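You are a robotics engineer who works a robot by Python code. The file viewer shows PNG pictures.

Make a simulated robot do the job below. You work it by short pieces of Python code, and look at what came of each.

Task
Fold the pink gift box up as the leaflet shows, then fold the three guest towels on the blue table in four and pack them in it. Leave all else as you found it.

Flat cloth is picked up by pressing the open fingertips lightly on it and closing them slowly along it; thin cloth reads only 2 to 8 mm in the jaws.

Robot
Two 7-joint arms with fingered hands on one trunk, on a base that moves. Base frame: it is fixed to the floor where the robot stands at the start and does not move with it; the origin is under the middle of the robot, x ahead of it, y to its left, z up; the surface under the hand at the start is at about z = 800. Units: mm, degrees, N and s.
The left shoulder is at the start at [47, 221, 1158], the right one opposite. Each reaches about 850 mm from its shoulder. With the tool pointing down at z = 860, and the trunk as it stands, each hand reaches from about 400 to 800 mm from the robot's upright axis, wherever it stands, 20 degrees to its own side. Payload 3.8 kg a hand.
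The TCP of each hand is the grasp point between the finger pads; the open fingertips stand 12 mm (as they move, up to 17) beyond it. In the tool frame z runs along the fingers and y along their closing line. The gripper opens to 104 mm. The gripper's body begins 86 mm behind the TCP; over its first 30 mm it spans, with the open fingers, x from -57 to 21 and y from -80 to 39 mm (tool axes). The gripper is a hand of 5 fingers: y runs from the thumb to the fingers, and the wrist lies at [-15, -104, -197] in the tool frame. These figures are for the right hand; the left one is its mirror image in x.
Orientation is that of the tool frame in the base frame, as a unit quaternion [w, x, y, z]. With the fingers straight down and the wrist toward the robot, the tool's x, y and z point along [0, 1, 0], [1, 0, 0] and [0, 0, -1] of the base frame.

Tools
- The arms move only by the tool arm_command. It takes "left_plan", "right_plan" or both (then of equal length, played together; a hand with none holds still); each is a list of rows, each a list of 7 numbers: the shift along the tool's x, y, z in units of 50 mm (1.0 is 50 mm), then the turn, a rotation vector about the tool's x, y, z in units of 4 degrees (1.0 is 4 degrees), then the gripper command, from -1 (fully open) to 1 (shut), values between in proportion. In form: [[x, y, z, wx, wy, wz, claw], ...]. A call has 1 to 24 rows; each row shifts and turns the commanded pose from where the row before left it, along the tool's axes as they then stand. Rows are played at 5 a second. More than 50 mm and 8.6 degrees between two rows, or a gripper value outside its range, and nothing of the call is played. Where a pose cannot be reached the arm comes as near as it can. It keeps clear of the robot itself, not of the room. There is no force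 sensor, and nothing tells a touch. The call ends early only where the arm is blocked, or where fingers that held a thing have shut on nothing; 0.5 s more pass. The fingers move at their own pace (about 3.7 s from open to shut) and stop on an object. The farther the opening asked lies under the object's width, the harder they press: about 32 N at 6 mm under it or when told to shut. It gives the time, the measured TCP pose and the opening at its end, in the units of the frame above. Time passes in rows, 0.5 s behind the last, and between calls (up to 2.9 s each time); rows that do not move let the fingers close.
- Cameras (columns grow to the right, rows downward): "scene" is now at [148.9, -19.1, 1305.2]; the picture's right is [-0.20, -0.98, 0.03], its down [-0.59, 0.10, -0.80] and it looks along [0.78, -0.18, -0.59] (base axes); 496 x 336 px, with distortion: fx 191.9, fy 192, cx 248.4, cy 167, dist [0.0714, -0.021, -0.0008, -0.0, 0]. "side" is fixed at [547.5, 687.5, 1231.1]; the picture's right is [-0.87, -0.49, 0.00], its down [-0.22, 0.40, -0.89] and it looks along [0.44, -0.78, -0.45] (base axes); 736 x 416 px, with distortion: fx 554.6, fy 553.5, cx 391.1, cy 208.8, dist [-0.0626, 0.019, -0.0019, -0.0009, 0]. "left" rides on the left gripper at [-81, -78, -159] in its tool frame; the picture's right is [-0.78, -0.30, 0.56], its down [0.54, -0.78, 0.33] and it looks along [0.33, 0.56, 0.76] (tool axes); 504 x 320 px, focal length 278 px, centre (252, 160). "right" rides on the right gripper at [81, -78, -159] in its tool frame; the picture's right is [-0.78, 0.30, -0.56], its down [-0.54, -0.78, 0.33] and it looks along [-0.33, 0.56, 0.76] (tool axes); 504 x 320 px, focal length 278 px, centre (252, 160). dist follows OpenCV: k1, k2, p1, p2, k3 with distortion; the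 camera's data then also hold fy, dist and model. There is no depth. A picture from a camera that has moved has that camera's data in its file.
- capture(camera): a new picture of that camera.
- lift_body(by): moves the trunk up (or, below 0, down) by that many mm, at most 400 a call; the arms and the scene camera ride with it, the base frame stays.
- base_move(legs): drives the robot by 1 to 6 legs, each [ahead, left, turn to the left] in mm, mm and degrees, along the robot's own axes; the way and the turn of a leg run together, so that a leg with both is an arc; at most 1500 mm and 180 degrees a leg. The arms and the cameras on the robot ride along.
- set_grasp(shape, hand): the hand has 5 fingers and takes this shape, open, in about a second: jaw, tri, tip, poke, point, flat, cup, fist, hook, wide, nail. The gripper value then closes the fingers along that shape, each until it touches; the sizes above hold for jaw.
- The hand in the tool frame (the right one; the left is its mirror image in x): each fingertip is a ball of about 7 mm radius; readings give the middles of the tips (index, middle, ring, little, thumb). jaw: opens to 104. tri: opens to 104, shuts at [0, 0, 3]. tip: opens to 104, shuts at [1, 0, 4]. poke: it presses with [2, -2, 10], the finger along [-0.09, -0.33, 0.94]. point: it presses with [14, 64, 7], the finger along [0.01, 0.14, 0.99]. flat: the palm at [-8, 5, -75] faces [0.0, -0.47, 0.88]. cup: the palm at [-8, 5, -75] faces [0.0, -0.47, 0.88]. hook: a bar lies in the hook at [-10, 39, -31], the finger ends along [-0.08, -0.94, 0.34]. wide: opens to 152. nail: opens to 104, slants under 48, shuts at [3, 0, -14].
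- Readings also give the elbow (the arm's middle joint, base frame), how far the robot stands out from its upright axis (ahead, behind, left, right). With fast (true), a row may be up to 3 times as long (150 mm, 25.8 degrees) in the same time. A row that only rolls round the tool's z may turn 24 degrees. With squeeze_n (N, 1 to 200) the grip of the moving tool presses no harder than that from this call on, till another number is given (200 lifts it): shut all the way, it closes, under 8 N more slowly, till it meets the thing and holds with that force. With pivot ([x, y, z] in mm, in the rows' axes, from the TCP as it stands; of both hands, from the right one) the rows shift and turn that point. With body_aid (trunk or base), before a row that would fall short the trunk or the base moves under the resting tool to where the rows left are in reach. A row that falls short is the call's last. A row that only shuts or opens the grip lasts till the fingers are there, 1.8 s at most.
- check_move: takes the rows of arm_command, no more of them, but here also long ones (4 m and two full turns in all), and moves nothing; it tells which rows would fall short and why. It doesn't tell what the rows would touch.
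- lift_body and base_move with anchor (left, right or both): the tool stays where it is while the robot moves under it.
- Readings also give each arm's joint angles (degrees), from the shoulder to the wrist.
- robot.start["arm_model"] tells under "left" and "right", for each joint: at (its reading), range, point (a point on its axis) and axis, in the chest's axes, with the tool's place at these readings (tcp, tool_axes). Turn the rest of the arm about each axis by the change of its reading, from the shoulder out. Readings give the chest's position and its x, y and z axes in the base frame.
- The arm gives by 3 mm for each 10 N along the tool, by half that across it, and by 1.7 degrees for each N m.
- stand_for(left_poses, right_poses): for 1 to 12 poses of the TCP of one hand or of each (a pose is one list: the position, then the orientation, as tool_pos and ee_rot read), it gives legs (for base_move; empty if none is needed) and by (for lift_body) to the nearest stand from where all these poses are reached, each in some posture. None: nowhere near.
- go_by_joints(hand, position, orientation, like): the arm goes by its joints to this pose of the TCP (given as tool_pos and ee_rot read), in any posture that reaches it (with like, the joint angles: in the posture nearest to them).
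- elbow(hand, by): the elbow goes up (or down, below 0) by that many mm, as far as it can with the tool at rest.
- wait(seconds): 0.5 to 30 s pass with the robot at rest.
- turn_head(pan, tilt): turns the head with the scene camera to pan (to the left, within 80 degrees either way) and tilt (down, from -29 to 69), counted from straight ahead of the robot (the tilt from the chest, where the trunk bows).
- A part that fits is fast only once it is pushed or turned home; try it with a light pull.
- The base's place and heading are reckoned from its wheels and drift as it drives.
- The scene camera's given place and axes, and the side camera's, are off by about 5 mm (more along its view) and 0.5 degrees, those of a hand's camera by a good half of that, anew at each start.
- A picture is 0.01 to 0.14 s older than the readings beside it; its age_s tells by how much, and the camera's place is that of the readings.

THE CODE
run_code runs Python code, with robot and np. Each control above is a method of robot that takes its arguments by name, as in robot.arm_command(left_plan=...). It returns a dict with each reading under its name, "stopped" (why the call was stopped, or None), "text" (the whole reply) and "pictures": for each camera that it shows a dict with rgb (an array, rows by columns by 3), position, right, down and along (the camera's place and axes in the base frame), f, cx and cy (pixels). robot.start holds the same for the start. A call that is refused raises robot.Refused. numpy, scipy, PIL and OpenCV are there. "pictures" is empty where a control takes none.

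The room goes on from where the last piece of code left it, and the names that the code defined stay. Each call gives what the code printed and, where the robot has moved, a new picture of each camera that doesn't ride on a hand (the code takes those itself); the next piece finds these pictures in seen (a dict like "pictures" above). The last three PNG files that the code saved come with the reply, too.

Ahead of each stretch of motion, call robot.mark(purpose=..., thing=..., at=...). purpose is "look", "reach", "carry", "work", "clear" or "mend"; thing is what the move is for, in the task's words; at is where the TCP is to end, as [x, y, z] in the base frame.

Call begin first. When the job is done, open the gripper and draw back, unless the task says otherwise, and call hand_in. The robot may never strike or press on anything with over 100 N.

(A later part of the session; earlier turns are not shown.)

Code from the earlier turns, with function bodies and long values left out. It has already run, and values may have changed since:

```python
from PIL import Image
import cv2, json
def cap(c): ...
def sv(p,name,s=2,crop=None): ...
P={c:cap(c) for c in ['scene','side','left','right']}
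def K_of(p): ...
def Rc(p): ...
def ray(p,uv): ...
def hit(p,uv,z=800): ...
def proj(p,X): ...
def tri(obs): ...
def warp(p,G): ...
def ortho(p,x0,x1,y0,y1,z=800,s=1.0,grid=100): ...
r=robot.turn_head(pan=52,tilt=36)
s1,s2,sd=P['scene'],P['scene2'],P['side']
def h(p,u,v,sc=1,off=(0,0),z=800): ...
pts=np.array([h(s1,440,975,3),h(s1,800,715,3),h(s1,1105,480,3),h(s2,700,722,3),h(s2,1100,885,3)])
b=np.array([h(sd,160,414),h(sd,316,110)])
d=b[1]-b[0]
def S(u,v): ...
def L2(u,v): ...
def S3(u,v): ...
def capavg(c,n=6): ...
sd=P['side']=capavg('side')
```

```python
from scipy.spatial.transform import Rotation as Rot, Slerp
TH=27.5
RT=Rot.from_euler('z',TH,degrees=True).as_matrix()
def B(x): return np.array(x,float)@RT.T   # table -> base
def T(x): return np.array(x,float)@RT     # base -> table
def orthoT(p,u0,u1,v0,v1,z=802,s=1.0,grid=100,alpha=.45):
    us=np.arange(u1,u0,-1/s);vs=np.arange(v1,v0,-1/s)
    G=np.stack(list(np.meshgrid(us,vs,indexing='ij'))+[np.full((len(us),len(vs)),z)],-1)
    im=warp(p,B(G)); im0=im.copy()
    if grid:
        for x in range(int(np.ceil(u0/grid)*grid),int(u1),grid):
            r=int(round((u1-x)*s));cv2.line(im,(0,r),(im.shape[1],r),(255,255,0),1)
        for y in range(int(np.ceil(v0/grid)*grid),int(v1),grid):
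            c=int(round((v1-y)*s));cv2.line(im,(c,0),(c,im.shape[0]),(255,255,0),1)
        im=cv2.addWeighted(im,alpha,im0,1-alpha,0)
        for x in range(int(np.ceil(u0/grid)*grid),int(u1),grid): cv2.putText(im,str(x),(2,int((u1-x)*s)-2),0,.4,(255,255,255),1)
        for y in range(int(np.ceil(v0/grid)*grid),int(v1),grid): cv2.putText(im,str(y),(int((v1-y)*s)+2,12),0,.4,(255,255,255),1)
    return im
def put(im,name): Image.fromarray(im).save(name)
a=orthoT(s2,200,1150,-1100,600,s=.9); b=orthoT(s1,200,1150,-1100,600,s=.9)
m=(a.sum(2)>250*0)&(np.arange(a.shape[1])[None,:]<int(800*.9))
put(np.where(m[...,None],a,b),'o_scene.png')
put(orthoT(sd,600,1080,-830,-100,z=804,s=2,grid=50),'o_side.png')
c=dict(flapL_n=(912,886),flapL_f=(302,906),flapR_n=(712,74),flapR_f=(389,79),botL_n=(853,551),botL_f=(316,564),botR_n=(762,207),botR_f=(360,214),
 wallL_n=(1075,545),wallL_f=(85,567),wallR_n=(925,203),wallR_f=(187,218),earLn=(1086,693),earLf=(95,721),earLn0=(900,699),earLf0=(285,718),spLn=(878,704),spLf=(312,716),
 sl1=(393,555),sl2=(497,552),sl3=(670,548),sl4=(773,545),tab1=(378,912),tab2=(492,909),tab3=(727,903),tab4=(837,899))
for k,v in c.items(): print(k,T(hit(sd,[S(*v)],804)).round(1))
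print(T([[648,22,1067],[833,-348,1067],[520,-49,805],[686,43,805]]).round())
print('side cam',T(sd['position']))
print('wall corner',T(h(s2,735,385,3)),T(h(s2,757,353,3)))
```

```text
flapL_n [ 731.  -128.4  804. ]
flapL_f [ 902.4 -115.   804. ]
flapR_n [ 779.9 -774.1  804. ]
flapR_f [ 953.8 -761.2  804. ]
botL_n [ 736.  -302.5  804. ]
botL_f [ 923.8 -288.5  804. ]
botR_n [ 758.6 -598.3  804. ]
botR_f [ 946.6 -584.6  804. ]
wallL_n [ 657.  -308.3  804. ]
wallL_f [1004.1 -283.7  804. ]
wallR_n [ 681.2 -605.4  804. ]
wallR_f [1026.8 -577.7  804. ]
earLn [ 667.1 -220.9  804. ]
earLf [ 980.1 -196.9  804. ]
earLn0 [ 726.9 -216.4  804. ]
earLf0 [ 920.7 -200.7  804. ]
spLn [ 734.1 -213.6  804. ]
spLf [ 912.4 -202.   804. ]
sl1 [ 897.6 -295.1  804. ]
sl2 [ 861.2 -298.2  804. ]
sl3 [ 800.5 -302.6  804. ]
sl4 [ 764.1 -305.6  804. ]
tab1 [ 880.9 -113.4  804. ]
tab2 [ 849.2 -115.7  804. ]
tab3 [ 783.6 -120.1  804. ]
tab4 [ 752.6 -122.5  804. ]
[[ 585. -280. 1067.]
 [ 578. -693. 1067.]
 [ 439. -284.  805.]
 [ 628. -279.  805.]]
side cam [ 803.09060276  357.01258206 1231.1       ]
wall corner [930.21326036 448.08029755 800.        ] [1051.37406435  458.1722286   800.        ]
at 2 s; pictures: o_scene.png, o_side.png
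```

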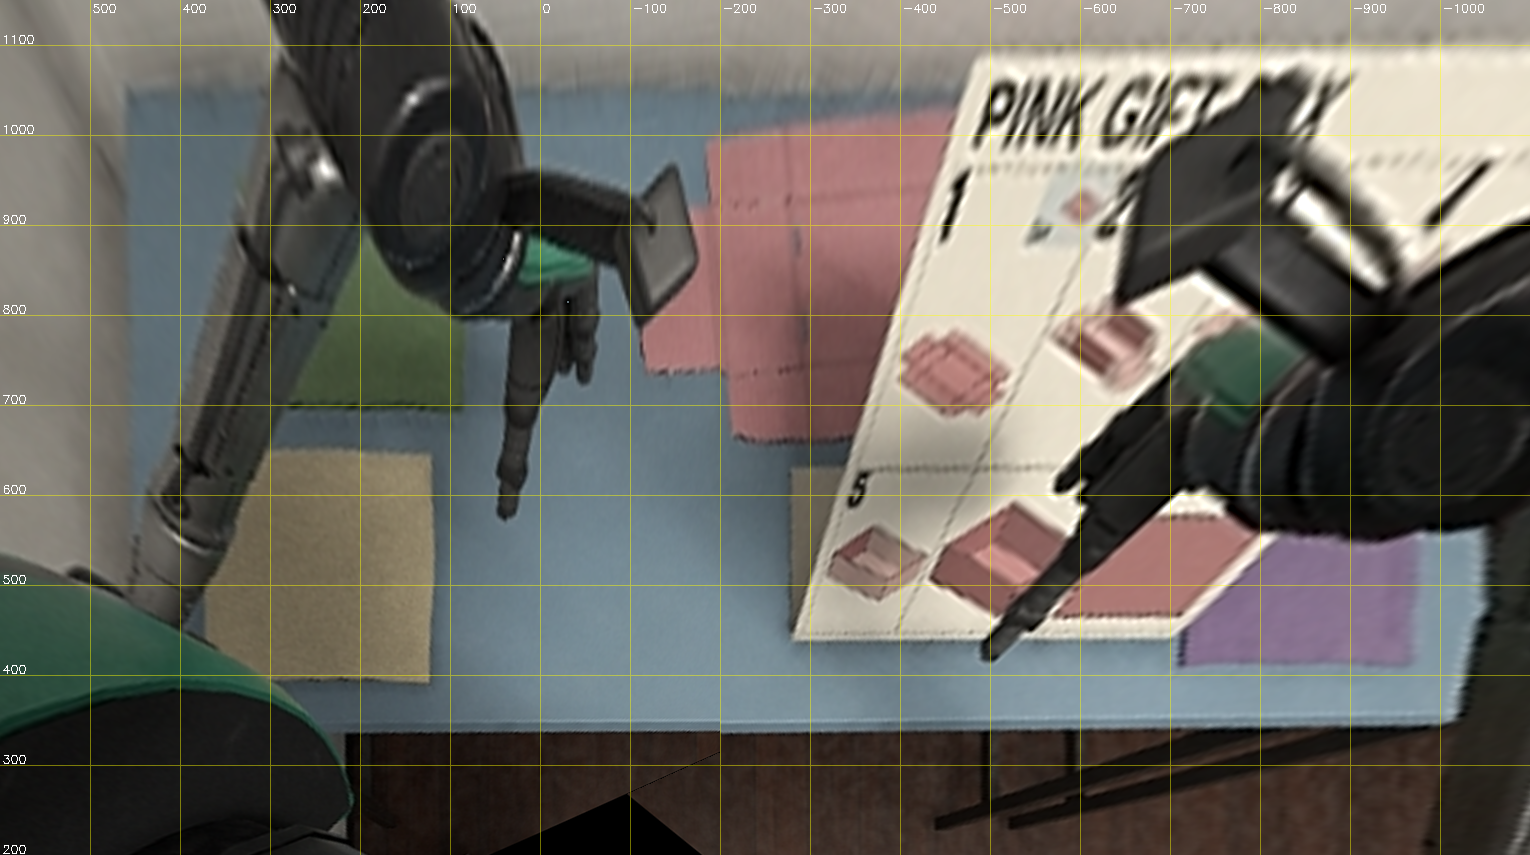

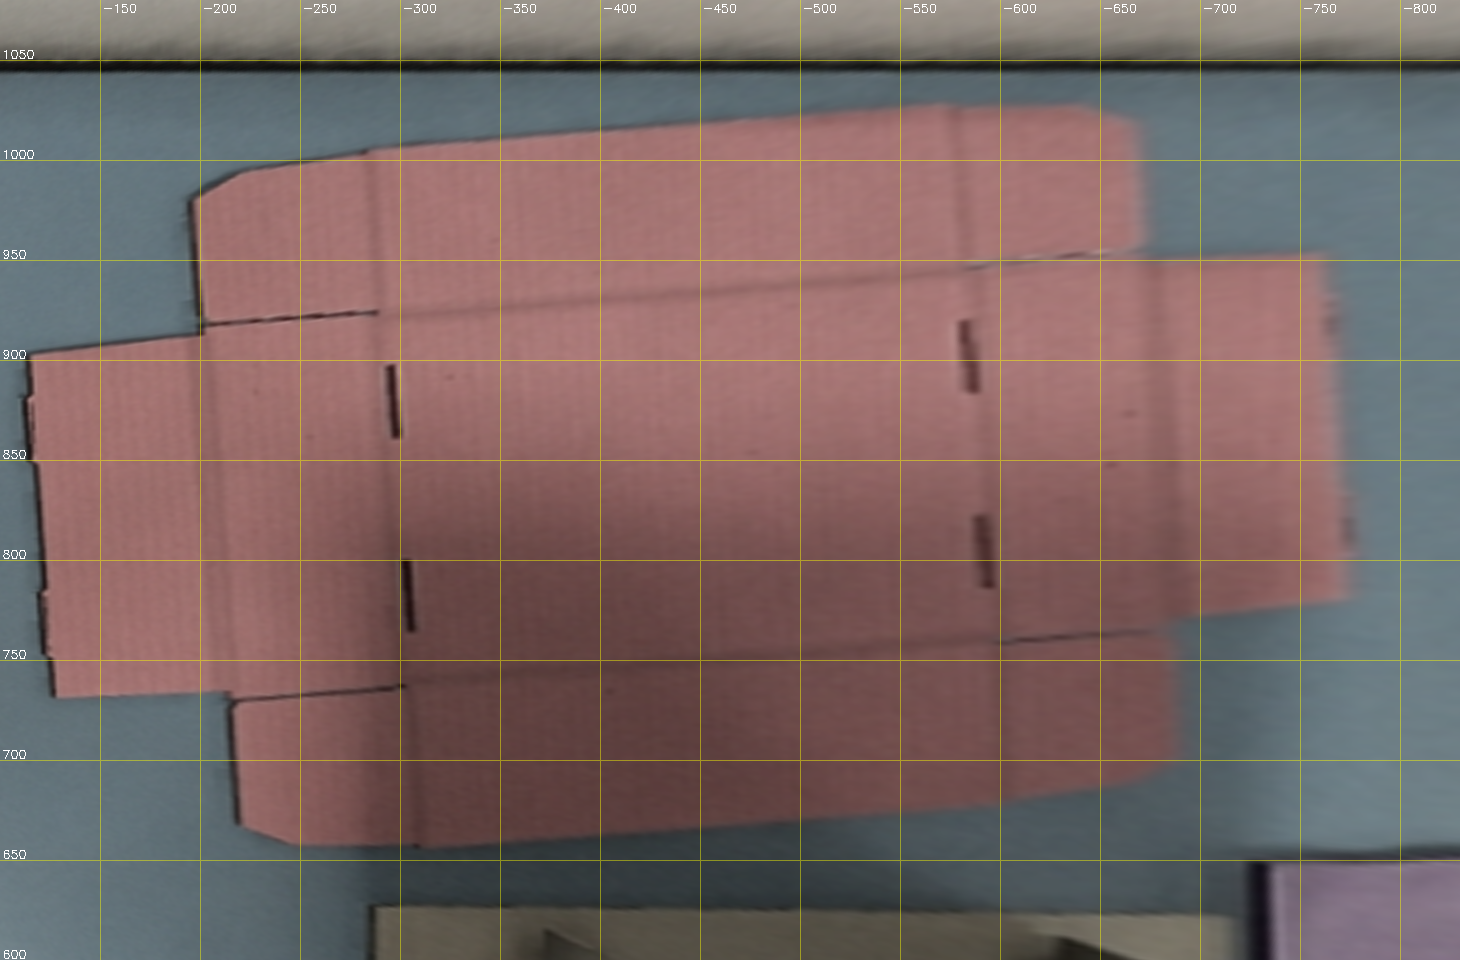

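```python
from scipy import ndimage as ndi
# blank outline in its own frame: a along the long axis (+ = left end), b across (+ = near wall)
def outline(near_up=False,far_up=False):
    q=[(0,174),(148,174),(210,169),(235,157),(235,92),(235,89),(323,86)]
    qu=[(0,110),(235,110),(235,92),(235,89),(323,86)]
    n=qu if near_up else q; f=qu if far_up else q
    pts=n+[(a,-b) for a,b in f[::-1]]+[(-a,-b) for a,b in f]+[(-a,b) for a,b in n[::-1]]
    pts=np.array(pts,float); out=[]
    for i in range(len(pts)):
        A,Bq=pts[i],pts[(i+1)%len(pts)]; k=max(1,int(np.linalg.norm(Bq-A)/8)); out+=list(A+(Bq-A)*np.arange(k)[:,None]/k)
    return np.array(out)
def blank_pts(c,ang,pts):
    # ang: 0 = long axis along v (left end to +v); 90 = left end toward the robot
    a=np.array([-np.sin(np.radians(ang)),np.cos(np.radians(ang))]); b=np.array([-a[1],a[0]])
    return np.array(c)+pts[:,:1]*a+pts[:,1:2]*b
occ=np.zeros((1300,1800),bool)
def rect(u0,u1,v0,v1): occ[u0:u1,v0+1200:v1+1200]=True
rect(1052,1300,-1200,600);rect(439,630,-715,-279);rect(392,650,120,375);rect(695,950,85,340);rect(405,655,-980,-715)
SD=ndi.distance_transform_edt(~occ)-ndi.distance_transform_edt(occ)
def clr(c,ang,pts):
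    X=blank_pts(c,ang,pts).round().astype(int); return SD[np.clip(X[:,0],0,1299),np.clip(X[:,1]+1200,0,1799)].min()
for nu in (False,True):
    pts=outline(nu)
    for ang in range(0,91,10):
        best=max((clr((u,v),ang,pts),u,v) for u in range(600,900,5) for v in range(-330,-50,5))
        print(nu,ang,np.round(best))
AM=robot.start['arm_model']
def fk(hand,q,cp,cR):
    m=AM[hand];R=np.eye(3);t=np.zeros(3);pts=[];axs=[]
    for i in range(7):
        a=np.array(m['axis'][i]);a=a/np.linalg.norm(a);p=np.array(m['point'][i])
        pts.append(R@p+t);axs.append(R@a)
        Ri=Rot.from_rotvec(a*np.radians(q[i]-m['at'][i])).as_matrix()
        t=R@(p-Ri@p)+t;R=R@Ri
    tp=R@np.array(m['tcp'])+t;tR=R@np.array(m['tool_axes']).T
    return cR@tp+cp,cR@tR,np.array(pts)@cR.T+cp,np.array(axs)@cR.T
r0=robot.start
for hnd in('left','right'):
    o=fk(hnd,r0[hnd+'_joint angles'],np.array(r0['chest position']),np.array(r0['chest axes']).T);print(o[0],o[2][3],o[2][5])
sv(capavg('left'),'left.png',8,(230,240,330,320)); sv(capavg('right'),'right.png',8,(180,240,280,320))
```

```text
False 0 [  37.  840. -275.]
False 10 [  20.  825. -270.]
False 20 [   6.  815. -255.]
False 30 [  -4.  800. -235.]
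False 40 [  -3.  780. -195.]
False 50 [  -8.  755. -175.]
False 60 [   2.  725. -135.]
False 70 [   5.  710. -120.]
False 80 [  12.  705. -105.]
False 90 [  6. 720. -95.]
True 0 [  68.  810. -310.]
True 10 [  50.  795. -300.]
True 20 [  35.  785. -285.]
True 30 [  24.  775. -265.]
True 40 [  23.  755. -220.]
True 50 [  21.  725. -190.]
True 60 [  27.  700. -160.]
True 70 [  34.  685. -145.]
True 80 [  43.  660. -130.]
True 90 [  40.  685. -130.]
[443.14437815 226.96499386 966.20697425] [144.05919611 420.94810308 966.60378857] [ 337.9403028   241.39754352 1163.13709278]
[ 483.44232392 -159.05384588 1016.08771022] [ 231.939383   -432.39326286 1073.1848752 ] [ 378.6507514  -172.90320747 1213.2382045 ]
at 2 s; pictures: left.png, right.png
```

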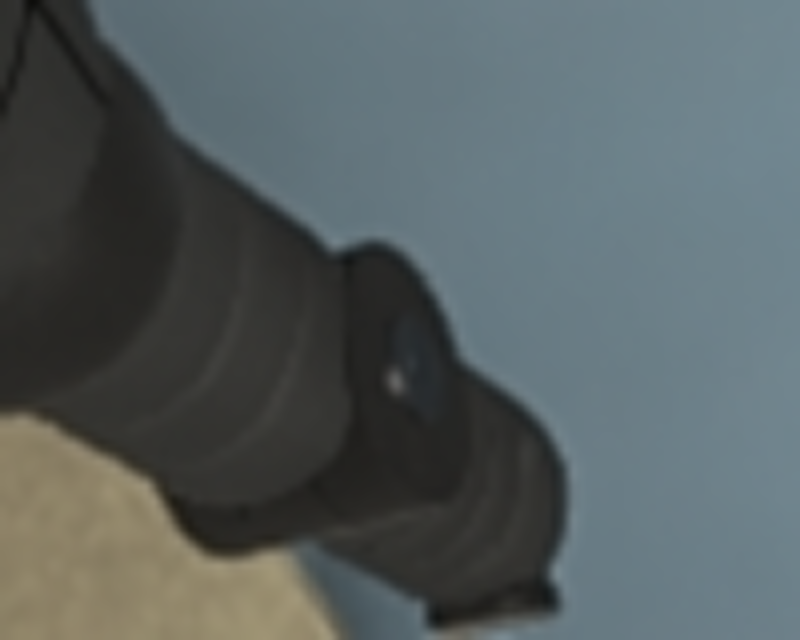

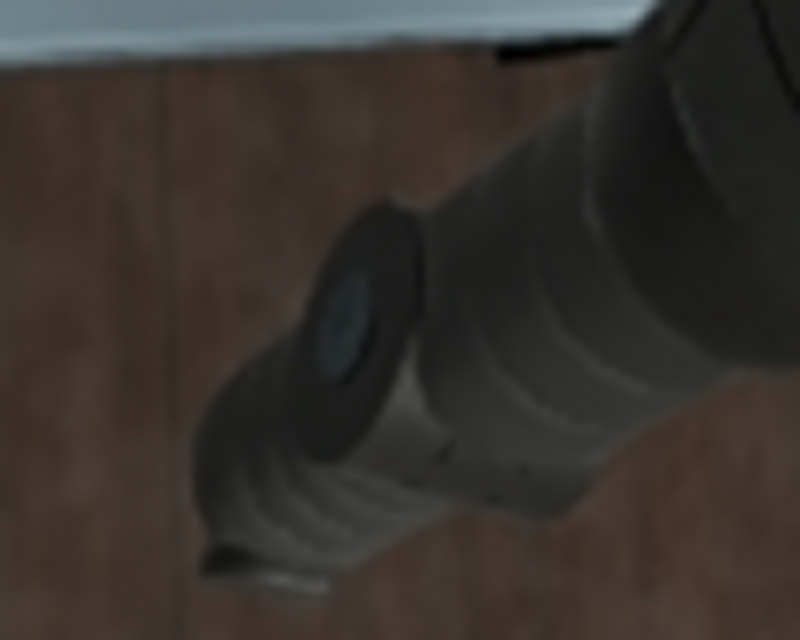

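```python
def q2R(q): return Rot.from_quat([q[1],q[2],q[3],q[0]]).as_matrix()
def R2q(R): x=Rot.from_matrix(R).as_quat(); return [float(x[3]),float(x[0]),float(x[1]),float(x[2])]
# everything below is in the table frame (u ahead, v left)
def ori(yaw=0,tilt=0,roll=0):
    # yaw: heading of the thumb->fingers line (0 = +u, + = to the left); tilt: fingers pointing forward along that heading; roll: lean about that heading
    R0=np.array([[0,1,0],[1,0,0],[0,0,-1.]]).T
    return Rot.from_euler('z',yaw,degrees=True).as_matrix()@Rot.from_euler('x',roll,degrees=True).as_matrix()@Rot.from_euler('y',-tilt,degrees=True).as_matrix()@R0
LAST=r
def meas(hand,r=None):
    r=r or LAST; return T(r[hand+'_tool_pos']),RT.T@q2R(r[hand+'_ee_rot'])
CMD={h_:meas(h_) for h_ in('left','right')}; GR={'left':-1.,'right':-1.}
def row_between(a,b,g):
    d=a[1].T@(b[0]-a[0])/50; w=np.degrees(Rot.from_matrix(a[1].T@b[1]).as_rotvec())/4
    return [float(x) for x in list(d)+list(w)+[g]]
def chk(hand,poses):
    a=CMD[hand];rows=[]
    for b in poses:
        b=(np.array(b[0],float),b[1]); rows.append(row_between(a,b,GR[hand]));a=b
    return robot.check_move(**{hand+'_plan':rows})['text']
print(CMD['left'][0],CMD['right'][0])
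for d in (740,780,820,860,900,950):
    print(d,chk('left',[(T([d,221,815]),ori(-TH))]))
print(T(hit(s2,[S3(765,995)],250)),T(hit(s2,[S3(765,995)],0)), 'leg foot',T(hit(s2,[S3(680,875)],0)))
```

```text
[497.93283919  -3.74268031 965.5       ] [ 355.76398645 -364.34000048 1015.6       ]
740 every row is in reach
left fingertips at the last pose, as now bent (base frame): [[798.0, 215.0, 813.0], [799.0, 232.0, 812.0], [800.0, 249.0, 816.0], [797.0, 264.0, 835.0], [681.0, 221.0, 814.0]]
780 left hand would fall short: row 1 (row 1: the arm is stretched; short by 23.0 mm and 0.0 degrees; the last pose is in reach with the trunk moved by -150.0 mm; with body_aid the robot looks for a place from which the rows are in reach)
left fingertips at the last pose, as now bent (base frame): [[838.0, 215.0, 813.0], [839.0, 232.0, 812.0], [840.0, 249.0, 816.0], [837.0, 264.0, 835.0], [721.0, 221.0, 814.0]]
820 left hand would fall short: row 1 (row 1: the arm is stretched; short by 62.0 mm and 0.0 degrees; the last pose is in reach with the trunk moved by -150.0 mm; with body_aid the robot looks for a place from which the rows are in reach)
left fingertips at the last pose, as now bent (base frame): [[878.0, 215.0, 813.0], [879.0, 232.0, 812.0], [880.0, 249.0, 816.0], [877.0, 264.0, 835.0], [761.0, 221.0, 814.0]]
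860 left hand would fall short: row 1 (row 1: the arm is stretched; short by 102.0 mm and 0.0 degrees; no clear posture reaches the last pose from here; it does with the base 100.0 mm ahead and 0.0 to the left and the trunk moved by -150.0; with body_aid the robot looks for a place from which the rows are in reach)
left fingertips at the last pose, as now bent (base frame): [[918.0, 215.0, 813.0], [919.0, 232.0, 812.0], [920.0, 249.0, 816.0], [917.0, 264.0, 835.0], [801.0, 221.0, 814.0]]
900 left hand would fall short: row 1 (row 1: the arm is stretched; short by 141.0 mm and 0.0 degrees; no clear posture reaches the last pose from here; it does with the base 200.0 mm ahead and 0.0 to the left; with body_aid the robot looks for a place from which the rows are in reach)
left fingertips at the last pose, as now bent (base frame): [[958.0, 215.0, 813.0], [959.0, 232.0, 812.0], [960.0, 249.0, 816.0], [957.0, 264.0, 835.0], [841.0, 221.0, 814.0]]
950 left hand would fall short: row 1 (row 1: the arm is stretched; short by 190.0 mm and 0.0 degrees; no clear posture reaches the last pose from here; it does with the base 200.0 mm ahead and 0.0 to the left and the trunk moved by -150.0; with body_aid the robot looks for a place from which the rows are in reach)
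left fingertips at the last pose, as now bent (base frame): [[1008.0, 215.0, 813.0], [1009.0, 232.0, 812.0], [1010.0, 249.0, 816.0], [1007.0, 264.0, 835.0], [891.0, 221.0, 814.0]]
[267.45540561 161.20575713 250.        ] [299.74186059 196.85861309   0.        ] leg foot [396.25454557 420.00310202   0.        ]
at 2 s; pictures: scene, side
```

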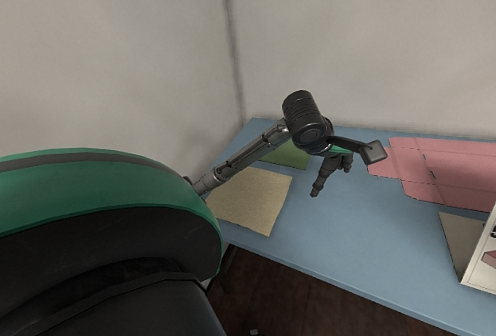

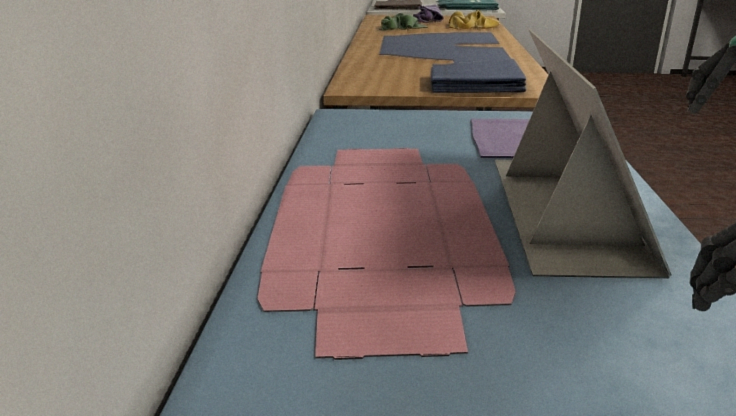

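```python
from scipy.optimize import least_squares
def rang(A,Bm): return np.degrees(np.linalg.norm(Rot.from_matrix(A.T@Bm).as_rotvec()))
def lerp(a,b,t):
    return (a[0]+(b[0]-a[0])*t, a[1]@Rot.from_rotvec(Rot.from_matrix(a[1].T@b[1]).as_rotvec()*t).as_matrix(), a[2]+(b[2]-a[2])*t)
def norm_wps(hand,wps,start=None):
    cur=start or (CMD[hand][0],CMD[hand][1],GR[hand]); W=[cur]
    for w in wps:
        p=np.array(w[0],float) if w[0] is not None else W[-1][0]
        R=w[1] if len(w)>1 and w[1] is not None else W[-1][1]
        g=w[2] if len(w)>2 and w[2] is not None else W[-1][2]
        W.append((p,R,g))
    return W
def dense(W,blend):
    D=[W[0]]
    def seg(a,b):
        for t in np.linspace(0,1,9)[1:]: D.append(lerp(a,b,t))
    cur=W[0]
    for i in range(1,len(W)):
        if i<len(W)-1 and blend>0:
            l0=np.linalg.norm(W[i][0]-W[i-1][0])+1e-6;l1=np.linalg.norm(W[i+1][0]-W[i][0])+1e-6
            a=lerp(W[i],W[i-1],min(.5,blend/l0));b=lerp(W[i],W[i+1],min(.5,blend/l1)); seg(cur,a)
            for t in np.linspace(0,1,9)[1:]: D.append(lerp(lerp(a,W[i],t),lerp(W[i],b,t),t))
            cur=b
        else: seg(cur,W[i]);cur=W[i]
    return D
def cost(D,step,astep):
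    return np.r_[0,np.cumsum([max(np.linalg.norm(b[0]-a[0])/step,rang(a[1],b[1])/astep,abs(b[2]-a[2])/0.25,1e-6) for a,b in zip(D,D[1:])])]
def sample(D,c,n,ease=True):
    sp=np.ones(n)
    if ease and n>=4: sp[0]=.6;sp[-1]=.45;sp[-2]=.85
    s=np.cumsum(sp)/sp.sum()*c[-1];out=[]
    for x in s:
        i=min(max(np.searchsorted(c,x),1),len(D)-1);out.append(lerp(D[i-1],D[i],float(np.clip((x-c[i-1])/(c[i]-c[i-1]),0,1))))
    return out
def plan(left=None,right=None,step=38,astep=7,blend=30,n=None,starts={}):
    DD={h_:dense(norm_wps(h_,w,starts.get(h_)),blend) for h_,w in(('left',left),('right',right)) if w}
    C={h_:cost(D,step,astep) for h_,D in DD.items()}
    m=max(c[-1] for c in C.values()); n=n or max(1,int(np.ceil(m+(1.1 if m>2.9 else 0)-1e-3)))
    return {h_:sample(DD[h_],C[h_],n) for h_ in DD}
def status(r=None):
    r=r or LAST
    for h_ in('left','right'):
        p,R=meas(h_,r); print(h_,'tcp',p.round(1),'err',(p-CMD[h_][0]).round(1),round(rang(R,CMD[h_][1]),1),'w',r[h_+'_width'],'elb',T(r[h_+'_elbow']).round(),'q',np.round(r[h_+'_joint angles']).astype(int).tolist())
def play(S_,quiet=False,**kw):
    global LAST
    n=len(next(iter(S_.values()))); k=int(np.ceil(n/24)); sz=int(np.ceil(n/k))
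    for i0 in range(0,n,sz):
        args={}
        for h_,L in S_.items():
            a=CMD[h_];rows=[]
            for b in L[i0:i0+sz]: rows.append(row_between(a,b,float(np.clip(b[2],-1,1))));a=b
            args[h_+'_plan']=rows
        LAST=robot.arm_command(**args,**kw)
        for h_,L in S_.items(): b=L[min(i0+sz,n)-1];CMD[h_]=(b[0],b[1]);GR[h_]=b[2]
        extra=[l for l in LAST['text'].split('\n') if l.split(':')[0] not in robot.start]
        if extra: print('NOTE',extra)
        if LAST['stopped']:
            print('STOPPED',LAST['stopped']); status(); sync(); return False
    if not quiet: status()
    return True
def sync(hands=('left','right')):
    for h_ in hands: CMD[h_]=meas(h_)
def mark(purpose,thing,at): robot.mark(purpose=purpose,thing=thing,at=[float(x) for x in B(at).round(1)])
def go(left=None,right=None,step=38,astep=7,blend=30,n=None,quiet=False,**kw):
    return play(plan(left,right,step,astep,blend,n),quiet,**kw)
def gw(w): return 1-2*w/104.
def chest(r=None):
    r=r or LAST; return T(r['chest position']),RT.T@np.array(r['chest axes']).T
def chest_at(u,v,hd,z=1163.2,pitch=7.4,dx=7.4):
    Rz=Rot.from_euler('z',hd,degrees=True).as_matrix(); return np.array([u,v,z])+Rz@[dx,0,0],Rz@Rot.from_euler('y',pitch,degrees=True).as_matrix()
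def ik(hand,p,R,q0,ch):
    rg=np.array(AM[hand]['range']);q=np.clip(np.array(q0,float),rg[:,0]+1,rg[:,1]-1)
    for it in range(60):
        tp,tR,pts,ax=fk(hand,q,*ch); e=np.r_[p-tp,200*Rot.from_matrix(R@tR.T).as_rotvec()]
        if np.linalg.norm(e)<.3: break
        J=np.r_[np.cross(ax,tp-pts).T,200*ax.T]
        w=np.clip(np.minimum(q-rg[:,0],rg[:,1]-q)/25,.05,1)
        dq=np.degrees(w*(J.T@np.linalg.solve((J*w)@J.T+100*np.eye(6),e)))
        q=np.clip(q+dq*min(1,15/abs(dq).max()),rg[:,0]+1,rg[:,1]-1)
    return q,np.linalg.norm(e)
def spheres(hand,q,ch,g=-1):
    tp,tR,pts,ax=fk(hand,q,*ch); sx=1 if hand=='right' else -1; o=[];nm=[]
    def caps(a,b,r,name,n=6):
        for t in np.linspace(0,1,n): o.append(list(a+(b-a)*t)+[r]);nm.append(name)
    W=lambda x:tp+tR@(np.array(x,float)*[sx,1,1])
    caps(pts[1],pts[3],55,'upper');caps(pts[3],pts[5],42,'fore',8);caps(pts[5],pts[5]+ax[5]*65*sx,45,'barrel',3)
    caps(pts[5],W([-15,-45,-125]),42,'wrist',4);caps(W([4,15,-90]),W([-40,15,-95]),20,'knuck',3)
    caps(W([81,-78,-165]),W([30,-90,-180]),26,'cam',3)
    y=7+52*(1-g)/2
    for x,z in((6,3),(-11,4),(-28,0),(-43,-16)): caps(W([x,y,z]),W([x,(y+59)/2-2,z-45]),8,'fing',3)
    caps(W([0,-y,2]),W([2,-(y+60)/2+5,-50]),8,'thumb',3);caps(W([2,-(y+60)/2+5,-55]),W([0,-55,-110]),18,'thumb',3)
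    return np.array(o),nm
def d_stand(X):
    a=np.array([439,803.]);b=np.array([587,1069.]);c=np.array([630,803.]);Q=X[:,[0,2]]
    def sg(a,b): t=np.clip((Q-a)@(b-a)/((b-a)@(b-a)),0,1);return np.linalg.norm(Q-a-t[:,None]*(b-a),axis=1)
    d1=np.hypot(sg(a,b),np.maximum(0,np.maximum(X[:,1]+279,-712-X[:,1])))
    d2=np.hypot(sg(a+(b-a)*.8,c),np.maximum(0,np.maximum(X[:,1]+350,-640-X[:,1])))
    return np.minimum(d1,d2)
def sim(S_,ch=None,q0=None,verbose=True):
    ch=ch or chest(); q={h_:np.array((q0 or {}).get(h_,LAST[h_+'_joint angles']),float) for h_ in('left','right')}
    n=len(next(iter(S_.values())));worst={};g=dict(GR)
    def upd(k,v,i,nm):
        if k not in worst or v<worst[k][0]: worst[k]=(round(float(v)),i,nm)
    for i in range(n):
        sp={}
        for h_ in q:
            if h_ in S_:
                q[h_],e=ik(h_,S_[h_][i][0],S_[h_][i][1],q[h_],ch);g[h_]=S_[h_][i][2];upd(h_+' ik',-e,i,'')
            X,nm=sp[h_]=spheres(h_,q[h_],ch,g[h_])
            if h_ not in S_: continue
            d=d_stand(X[:,:3])-X[:,3];j=d.argmin();upd(h_+' stand',d[j],i,nm[j])
            d=np.hypot(np.maximum(0,340-X[:,0]),np.maximum(0,X[:,2]-802))-X[:,3]+np.array([1e3*(k in('fing','thumb')) for k in nm]);j=d.argmin();upd(h_+' table',d[j],i,nm[j])
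            d=np.minimum(470-X[:,1],1052-X[:,0])-X[:,3];j=d.argmin();upd(h_+' wall',d[j],i,nm[j])
        A,Bq=sp['left'][0],sp['right'][0];d=np.linalg.norm(A[:,None,:3]-Bq[None,:,:3],axis=2)-A[:,None,3]-Bq[None,:,3]
        j,k=np.unravel_index(d.argmin(),d.shape);upd('arms',d[j,k],i,sp['left'][1][j]+'/'+sp['right'][1][k])
    if verbose:
        print(n,'rows',worst)
        for h_ in S_: print('  ',h_,q[h_].round(),'elbow',fk(h_,q[h_],*ch)[2][3].round())
    return q
ch1=chest_at(130,-90,0)
def rel(pose,frm,to):
    return to[0]+to[1]@frm[1].T@(pose[0]-frm[0]),to[1]@frm[1].T@pose[1]
pre=rel((np.array([590,-150,900.]),ori(0,40)),ch1,chest())
print(pre[0])
S_=plan(right=[pre+(gw(36),)]); q=sim(S_)
stL=rel(CMD['left'],chest(),ch1)+(-1,);print(stL[0])
for tgt,yw in(([800,-190,815],-25),([790,-175,815],-25),([780,-165,815],-25)):
    sim(plan(left=[(np.array(tgt)+[0,0,50],ori(yw)),(tgt,)],starts={'left':stL}),ch1,q)
```

```text
[ 380.33162256 -265.6310278   899.99202852]
7 rows {'right ik': (0, 6, ''), 'right stand': (79, 6, 'fing'), 'right table': (136, 6, 'wrist'), 'right wall': (561, 6, 'cam'), 'arms': (128, 3, 'cam/cam')}
   right [ 45.  43. -79. 132. -31. -85.  84.] elbow [ -11. -444.  978.]
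[573.41284477 136.6        965.49451869]
14 rows {'left ik': (0, 13, ''), 'left stand': (94, 10, 'cam'), 'left table': (83, 13, 'knuck'), 'left wall': (94, 0, 'upper'), 'arms': (35, 13, 'fore/fing')}
   left [ 70. -14. -47.  31.  28. -52.  12.] elbow [ 433.   40. 1048.]
13 rows {'left ik': (0, 12, ''), 'left stand': (97, 9, 'cam'), 'left table': (83, 12, 'knuck'), 'left wall': (94, 0, 'upper'), 'arms': (37, 12, 'cam/fing')}
   left [ 65.  -8. -47.  43.  26. -56.  14.] elbow [ 429.   67. 1022.]
13 rows {'left ik': (0, 12, ''), 'left stand': (97, 10, 'cam'), 'left table': (83, 12, 'knuck'), 'left wall': (94, 0, 'upper'), 'arms': (26, 12, 'cam/fing')}
   left [ 62.  -5. -47.  51.  25. -59.  16.] elbow [ 424.   84. 1007.]
at 2 s; pictures: none, as the robot has not moved
```

```python
mark("reach","near long wall of the pink gift box",pre[0])
LAST=robot.set_grasp(shape='nail',hand='right'); print(LAST['right_fingertips'],LAST['right_width'])
go(right=[pre+(gw(36),)],n=11)
print(LAST['right_fingertips'])
LAST=robot.turn_head(pan=-2,tilt=46)
print(LAST['text'])
pr=capavg('right'); sv(pr,'right.png',3)
sv(capavg('scene'),'scene.png',3)
```

```text
[[-0.6, 57.9, 1.8], [-8.8, -3.8, -43.4], [-24.8, -8.5, -50.1], [-37.4, -8.9, -55.6], [0.4, -59.2, 1.8]] 97.8
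NOTE ["right joints allow a turn about the tool's z of: [90.0, -330.0]"]
left tcp [498.1  -3.7 965.2] err [ 0.1  0.  -0.3] 0.0 w 103.7 elb [322. 307. 966.] q [27, 44, -10, 135, 37, -101, 37]
right tcp [ 380.5 -265.6  900.6] err [0.2 0.  0.6] 0.2 w 38.9 elb [ -10. -445.  978.] q [46, 43, -79, 132, -31, -85, 84]
[[1.9, 24.5, -14.3], [-9.2, -4.0, -47.7], [-24.8, -7.0, -56.1], [-36.7, -8.0, -62.8], [0.9, -26.7, -15.9]]
clock: 7.0
left_tool_pos: [443.5, 226.6, 965.1]
left_ee_rot: [0.001, 0.704, 0.71, 0.0]
left_width: 103.7
left_shape: jaw
left_fingertips: [[-6.0, 58.2, 2.4], [11.8, 58.7, 3.7], [28.2, 60.0, 0.2], [42.7, 57.1, -19.9], [-0.4, -59.3, 2.1]]
left_joint angles: [26.5, 44.2, -10.0, 135.4, 37.4, -101.2, 36.9]
left_elbow: [144.1, 420.9, 966.0]
right_tool_pos: [460.2, -59.9, 900.3]
right_ee_rot: [0.243, 0.663, 0.665, 0.242]
right_width: 12.1
right_shape: nail
right_fingertips: [[3.5, 9.9, -18.6], [-8.9, -2.5, -59.6], [-24.4, -5.6, -64.6], [-37.2, -4.5, -69.9], [3.4, -8.4, -19.6]]
right_joint angles: [45.7, 43.1, -79.3, 132.3, -31.3, -84.8, 83.9]
right_elbow: [196.1, -399.2, 978.1]
trunk travel left (down, up): [-236.0, 221.0]
robot x, y, heading: [-0.0, -2.2, 0.3]
stands out: [520.0, 320.0, 500.0, 450.0]
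chest position: [7.6, 0.0, 1162.7]
chest axes: [[0.9916, 0.0, -0.1294], [0.0, 1.0, 0.0], [0.1294, 0.0, 0.9916]]
head pan, tilt: [-2.0, 45.9]
at 8 s; pictures: scene, side, right.png, scene.png
```

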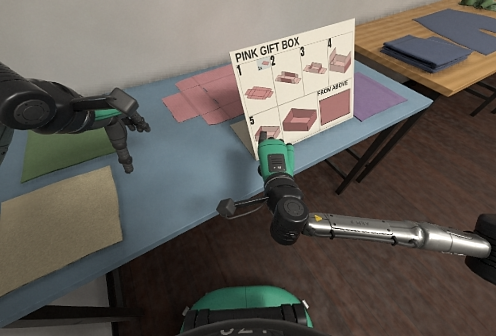

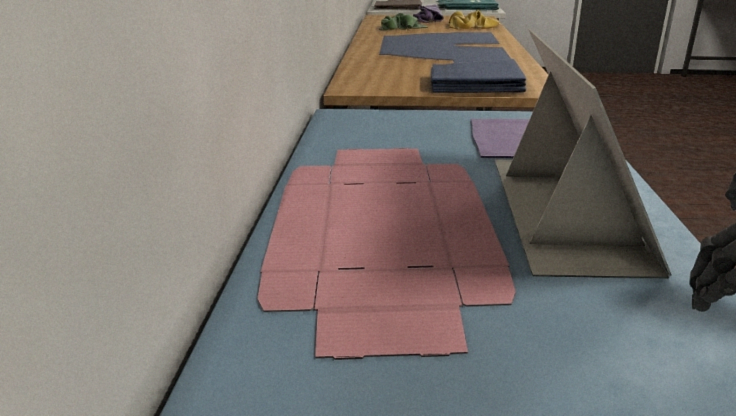

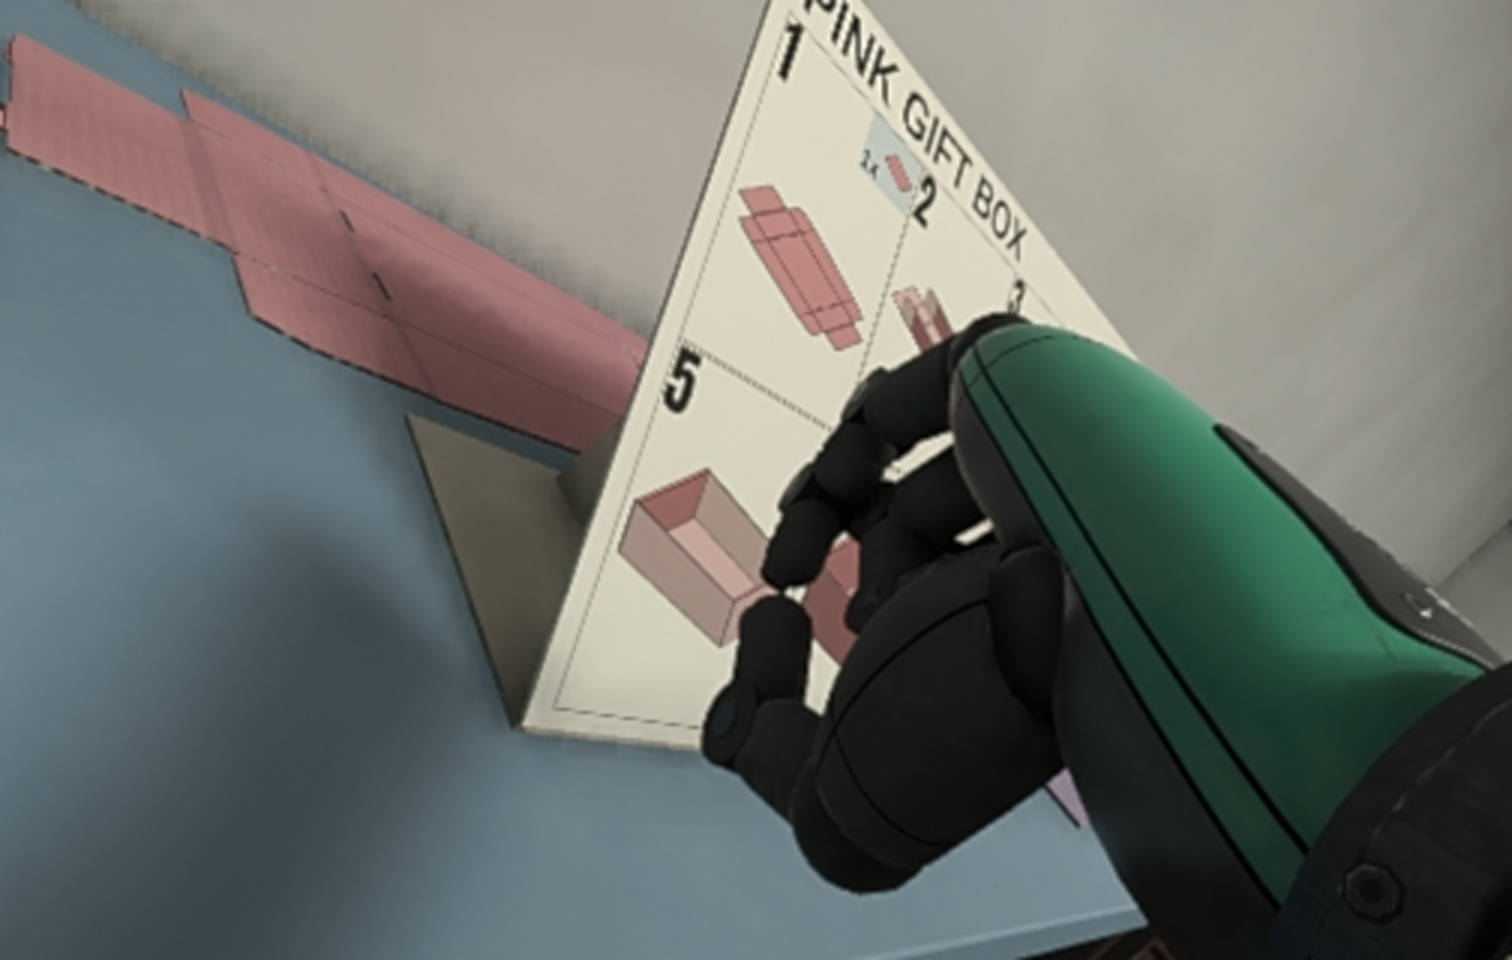

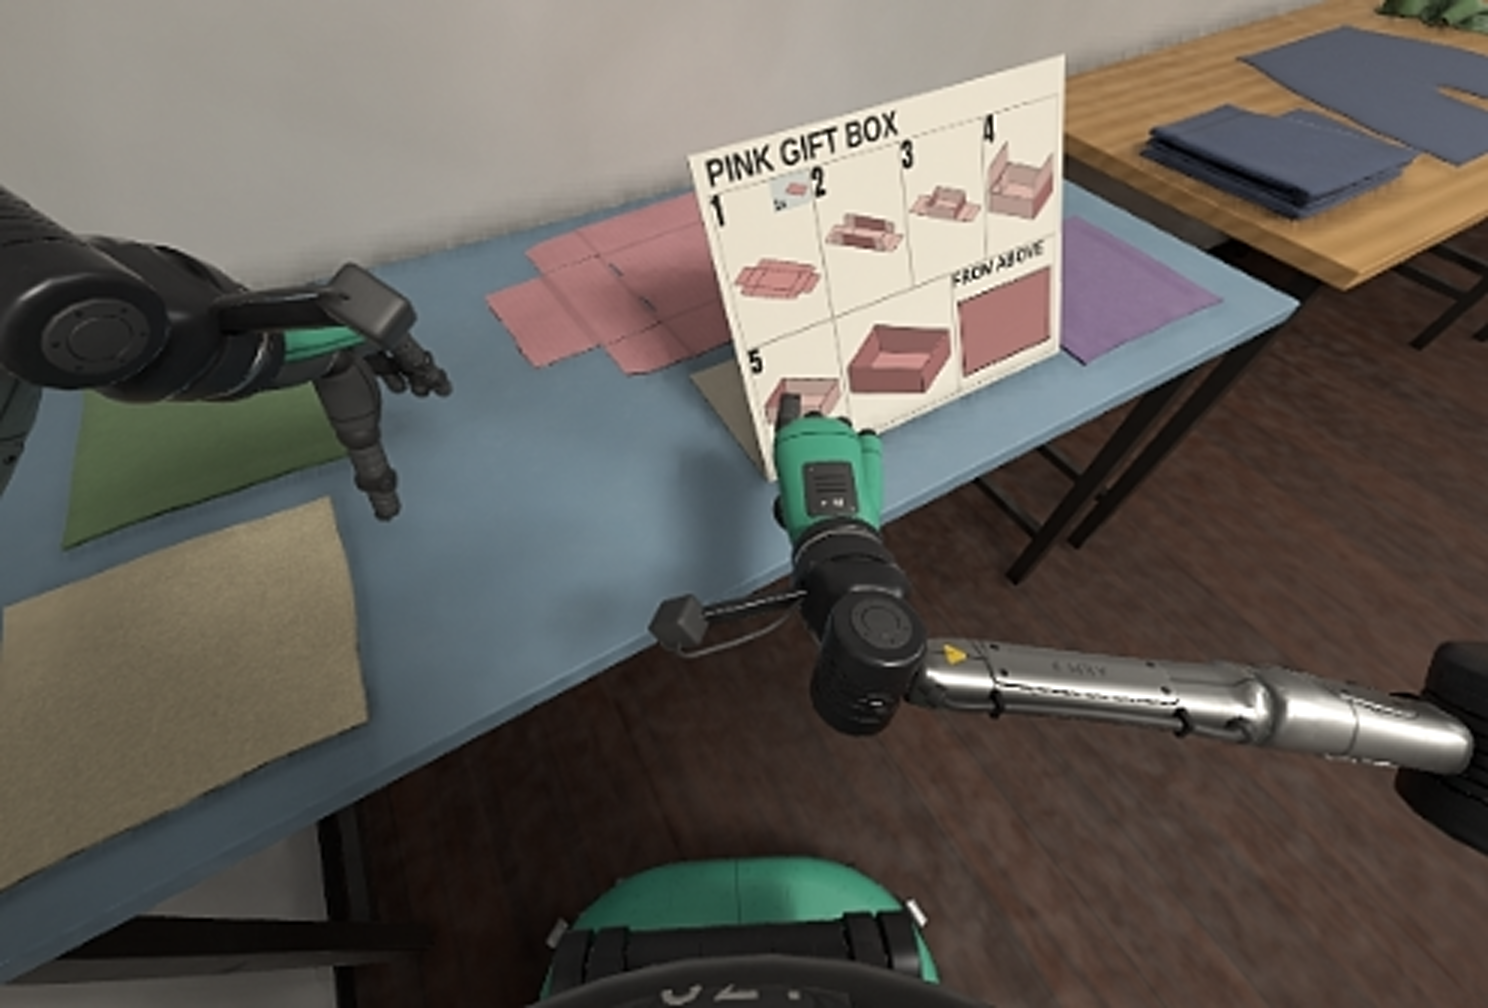

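```python
def toolplane(p,hand,uv,x=3.,r=None):
    tp,tR=meas(hand,r); o=tR.T@(T(p['position'])-tp); v=tR.T@T(ray(p,[uv])[0]); return (o+v*(x-o[0])/v[0]).round(1)
for k,uv in dict(thumbtip=(775,625),thumbend=(778,597),thumbIP=(748,725),IPouter=(705,745),idxtip=(795,560),idxDIP=(820,487),idxPIP=(880,405),thumbMCP=(860,830)).items(): print(k,toolplane(pr,'right',S3(*uv)))
print(T(proj(pr,B(meas('right')[0]+meas('right')[1]@np.array([3.4,-8.4,-19.6]))).tolist()+[0]) if 0 else proj(pr,B(meas('right')[0]+meas('right')[1]@np.array([3.4,-8.4,-19.6])))*3)
def base_to(u,v,hd,**kw):
    global LAST
    x,y,a=LAST['robot x, y, heading']; d=B([u,v,0])-[x,y,0]; da=hd+TH-a
    loc=Rot.from_euler('z',-a,degrees=True).apply(d)[:2]
    th=np.radians(da)
    if abs(th)>1e-3:
        M=np.array([[np.sin(th),np.cos(th)-1],[1-np.cos(th),np.sin(th)]])/th; loc=np.linalg.solve(M,loc)
    print('leg',loc.round(1),round(da,1))
    LAST=robot.base_move(legs=[[float(loc[0]),float(loc[1]),float(da)]],**kw); 
    x,y,a=LAST['robot x, y, heading']; print('base',T([x,y,0]).round(1),round(a-TH,1),LAST['stopped'],LAST['stands out'])
    sync(); status()
mark("reach","pink gift box",[600,-150,900])
base_to(140,-90,0)
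sc=capavg('scene'); sv(sc,'scene.png',3)
put(orthoT(sc,300,1100,-700,500,s=1.2),'o_scene.png')
```

```text
thumbtip [  3.   -1.6 -15.7]
thumbend [  3.    6.1 -13. ]
thumbIP [  3.  -24.6 -17.9]
IPouter [  3.  -27.3  -3. ]
idxtip [  3.   15.3 -15.2]
idxDIP [  3.   36.2 -15.7]
idxPIP [  3.   54.6 -31.2]
thumbMCP [  3.  -45.6 -59.1]
[773.92440763 648.20191348]
leg [159.3 -52.9] 27.2
base [145.  -91.1   0. ] -1.3 None [520.0, 360.0, 500.0, 450.0]
left tcp [591.5 125.3 965.7] err [0. 0. 0.] 0.0 w 103.7 elb [299. 327. 966.] q [27, 44, -10, 135, 37, -101, 37]
right tcp [ 600.4 -161.8  900.7] err [0. 0. 0.] 0.0 w 35.2 elb [ 329. -495.  978.] q [46, 43, -79, 132, -31, -85, 84]
at 10 s; pictures: scene, side, scene.png, o_scene.png
```

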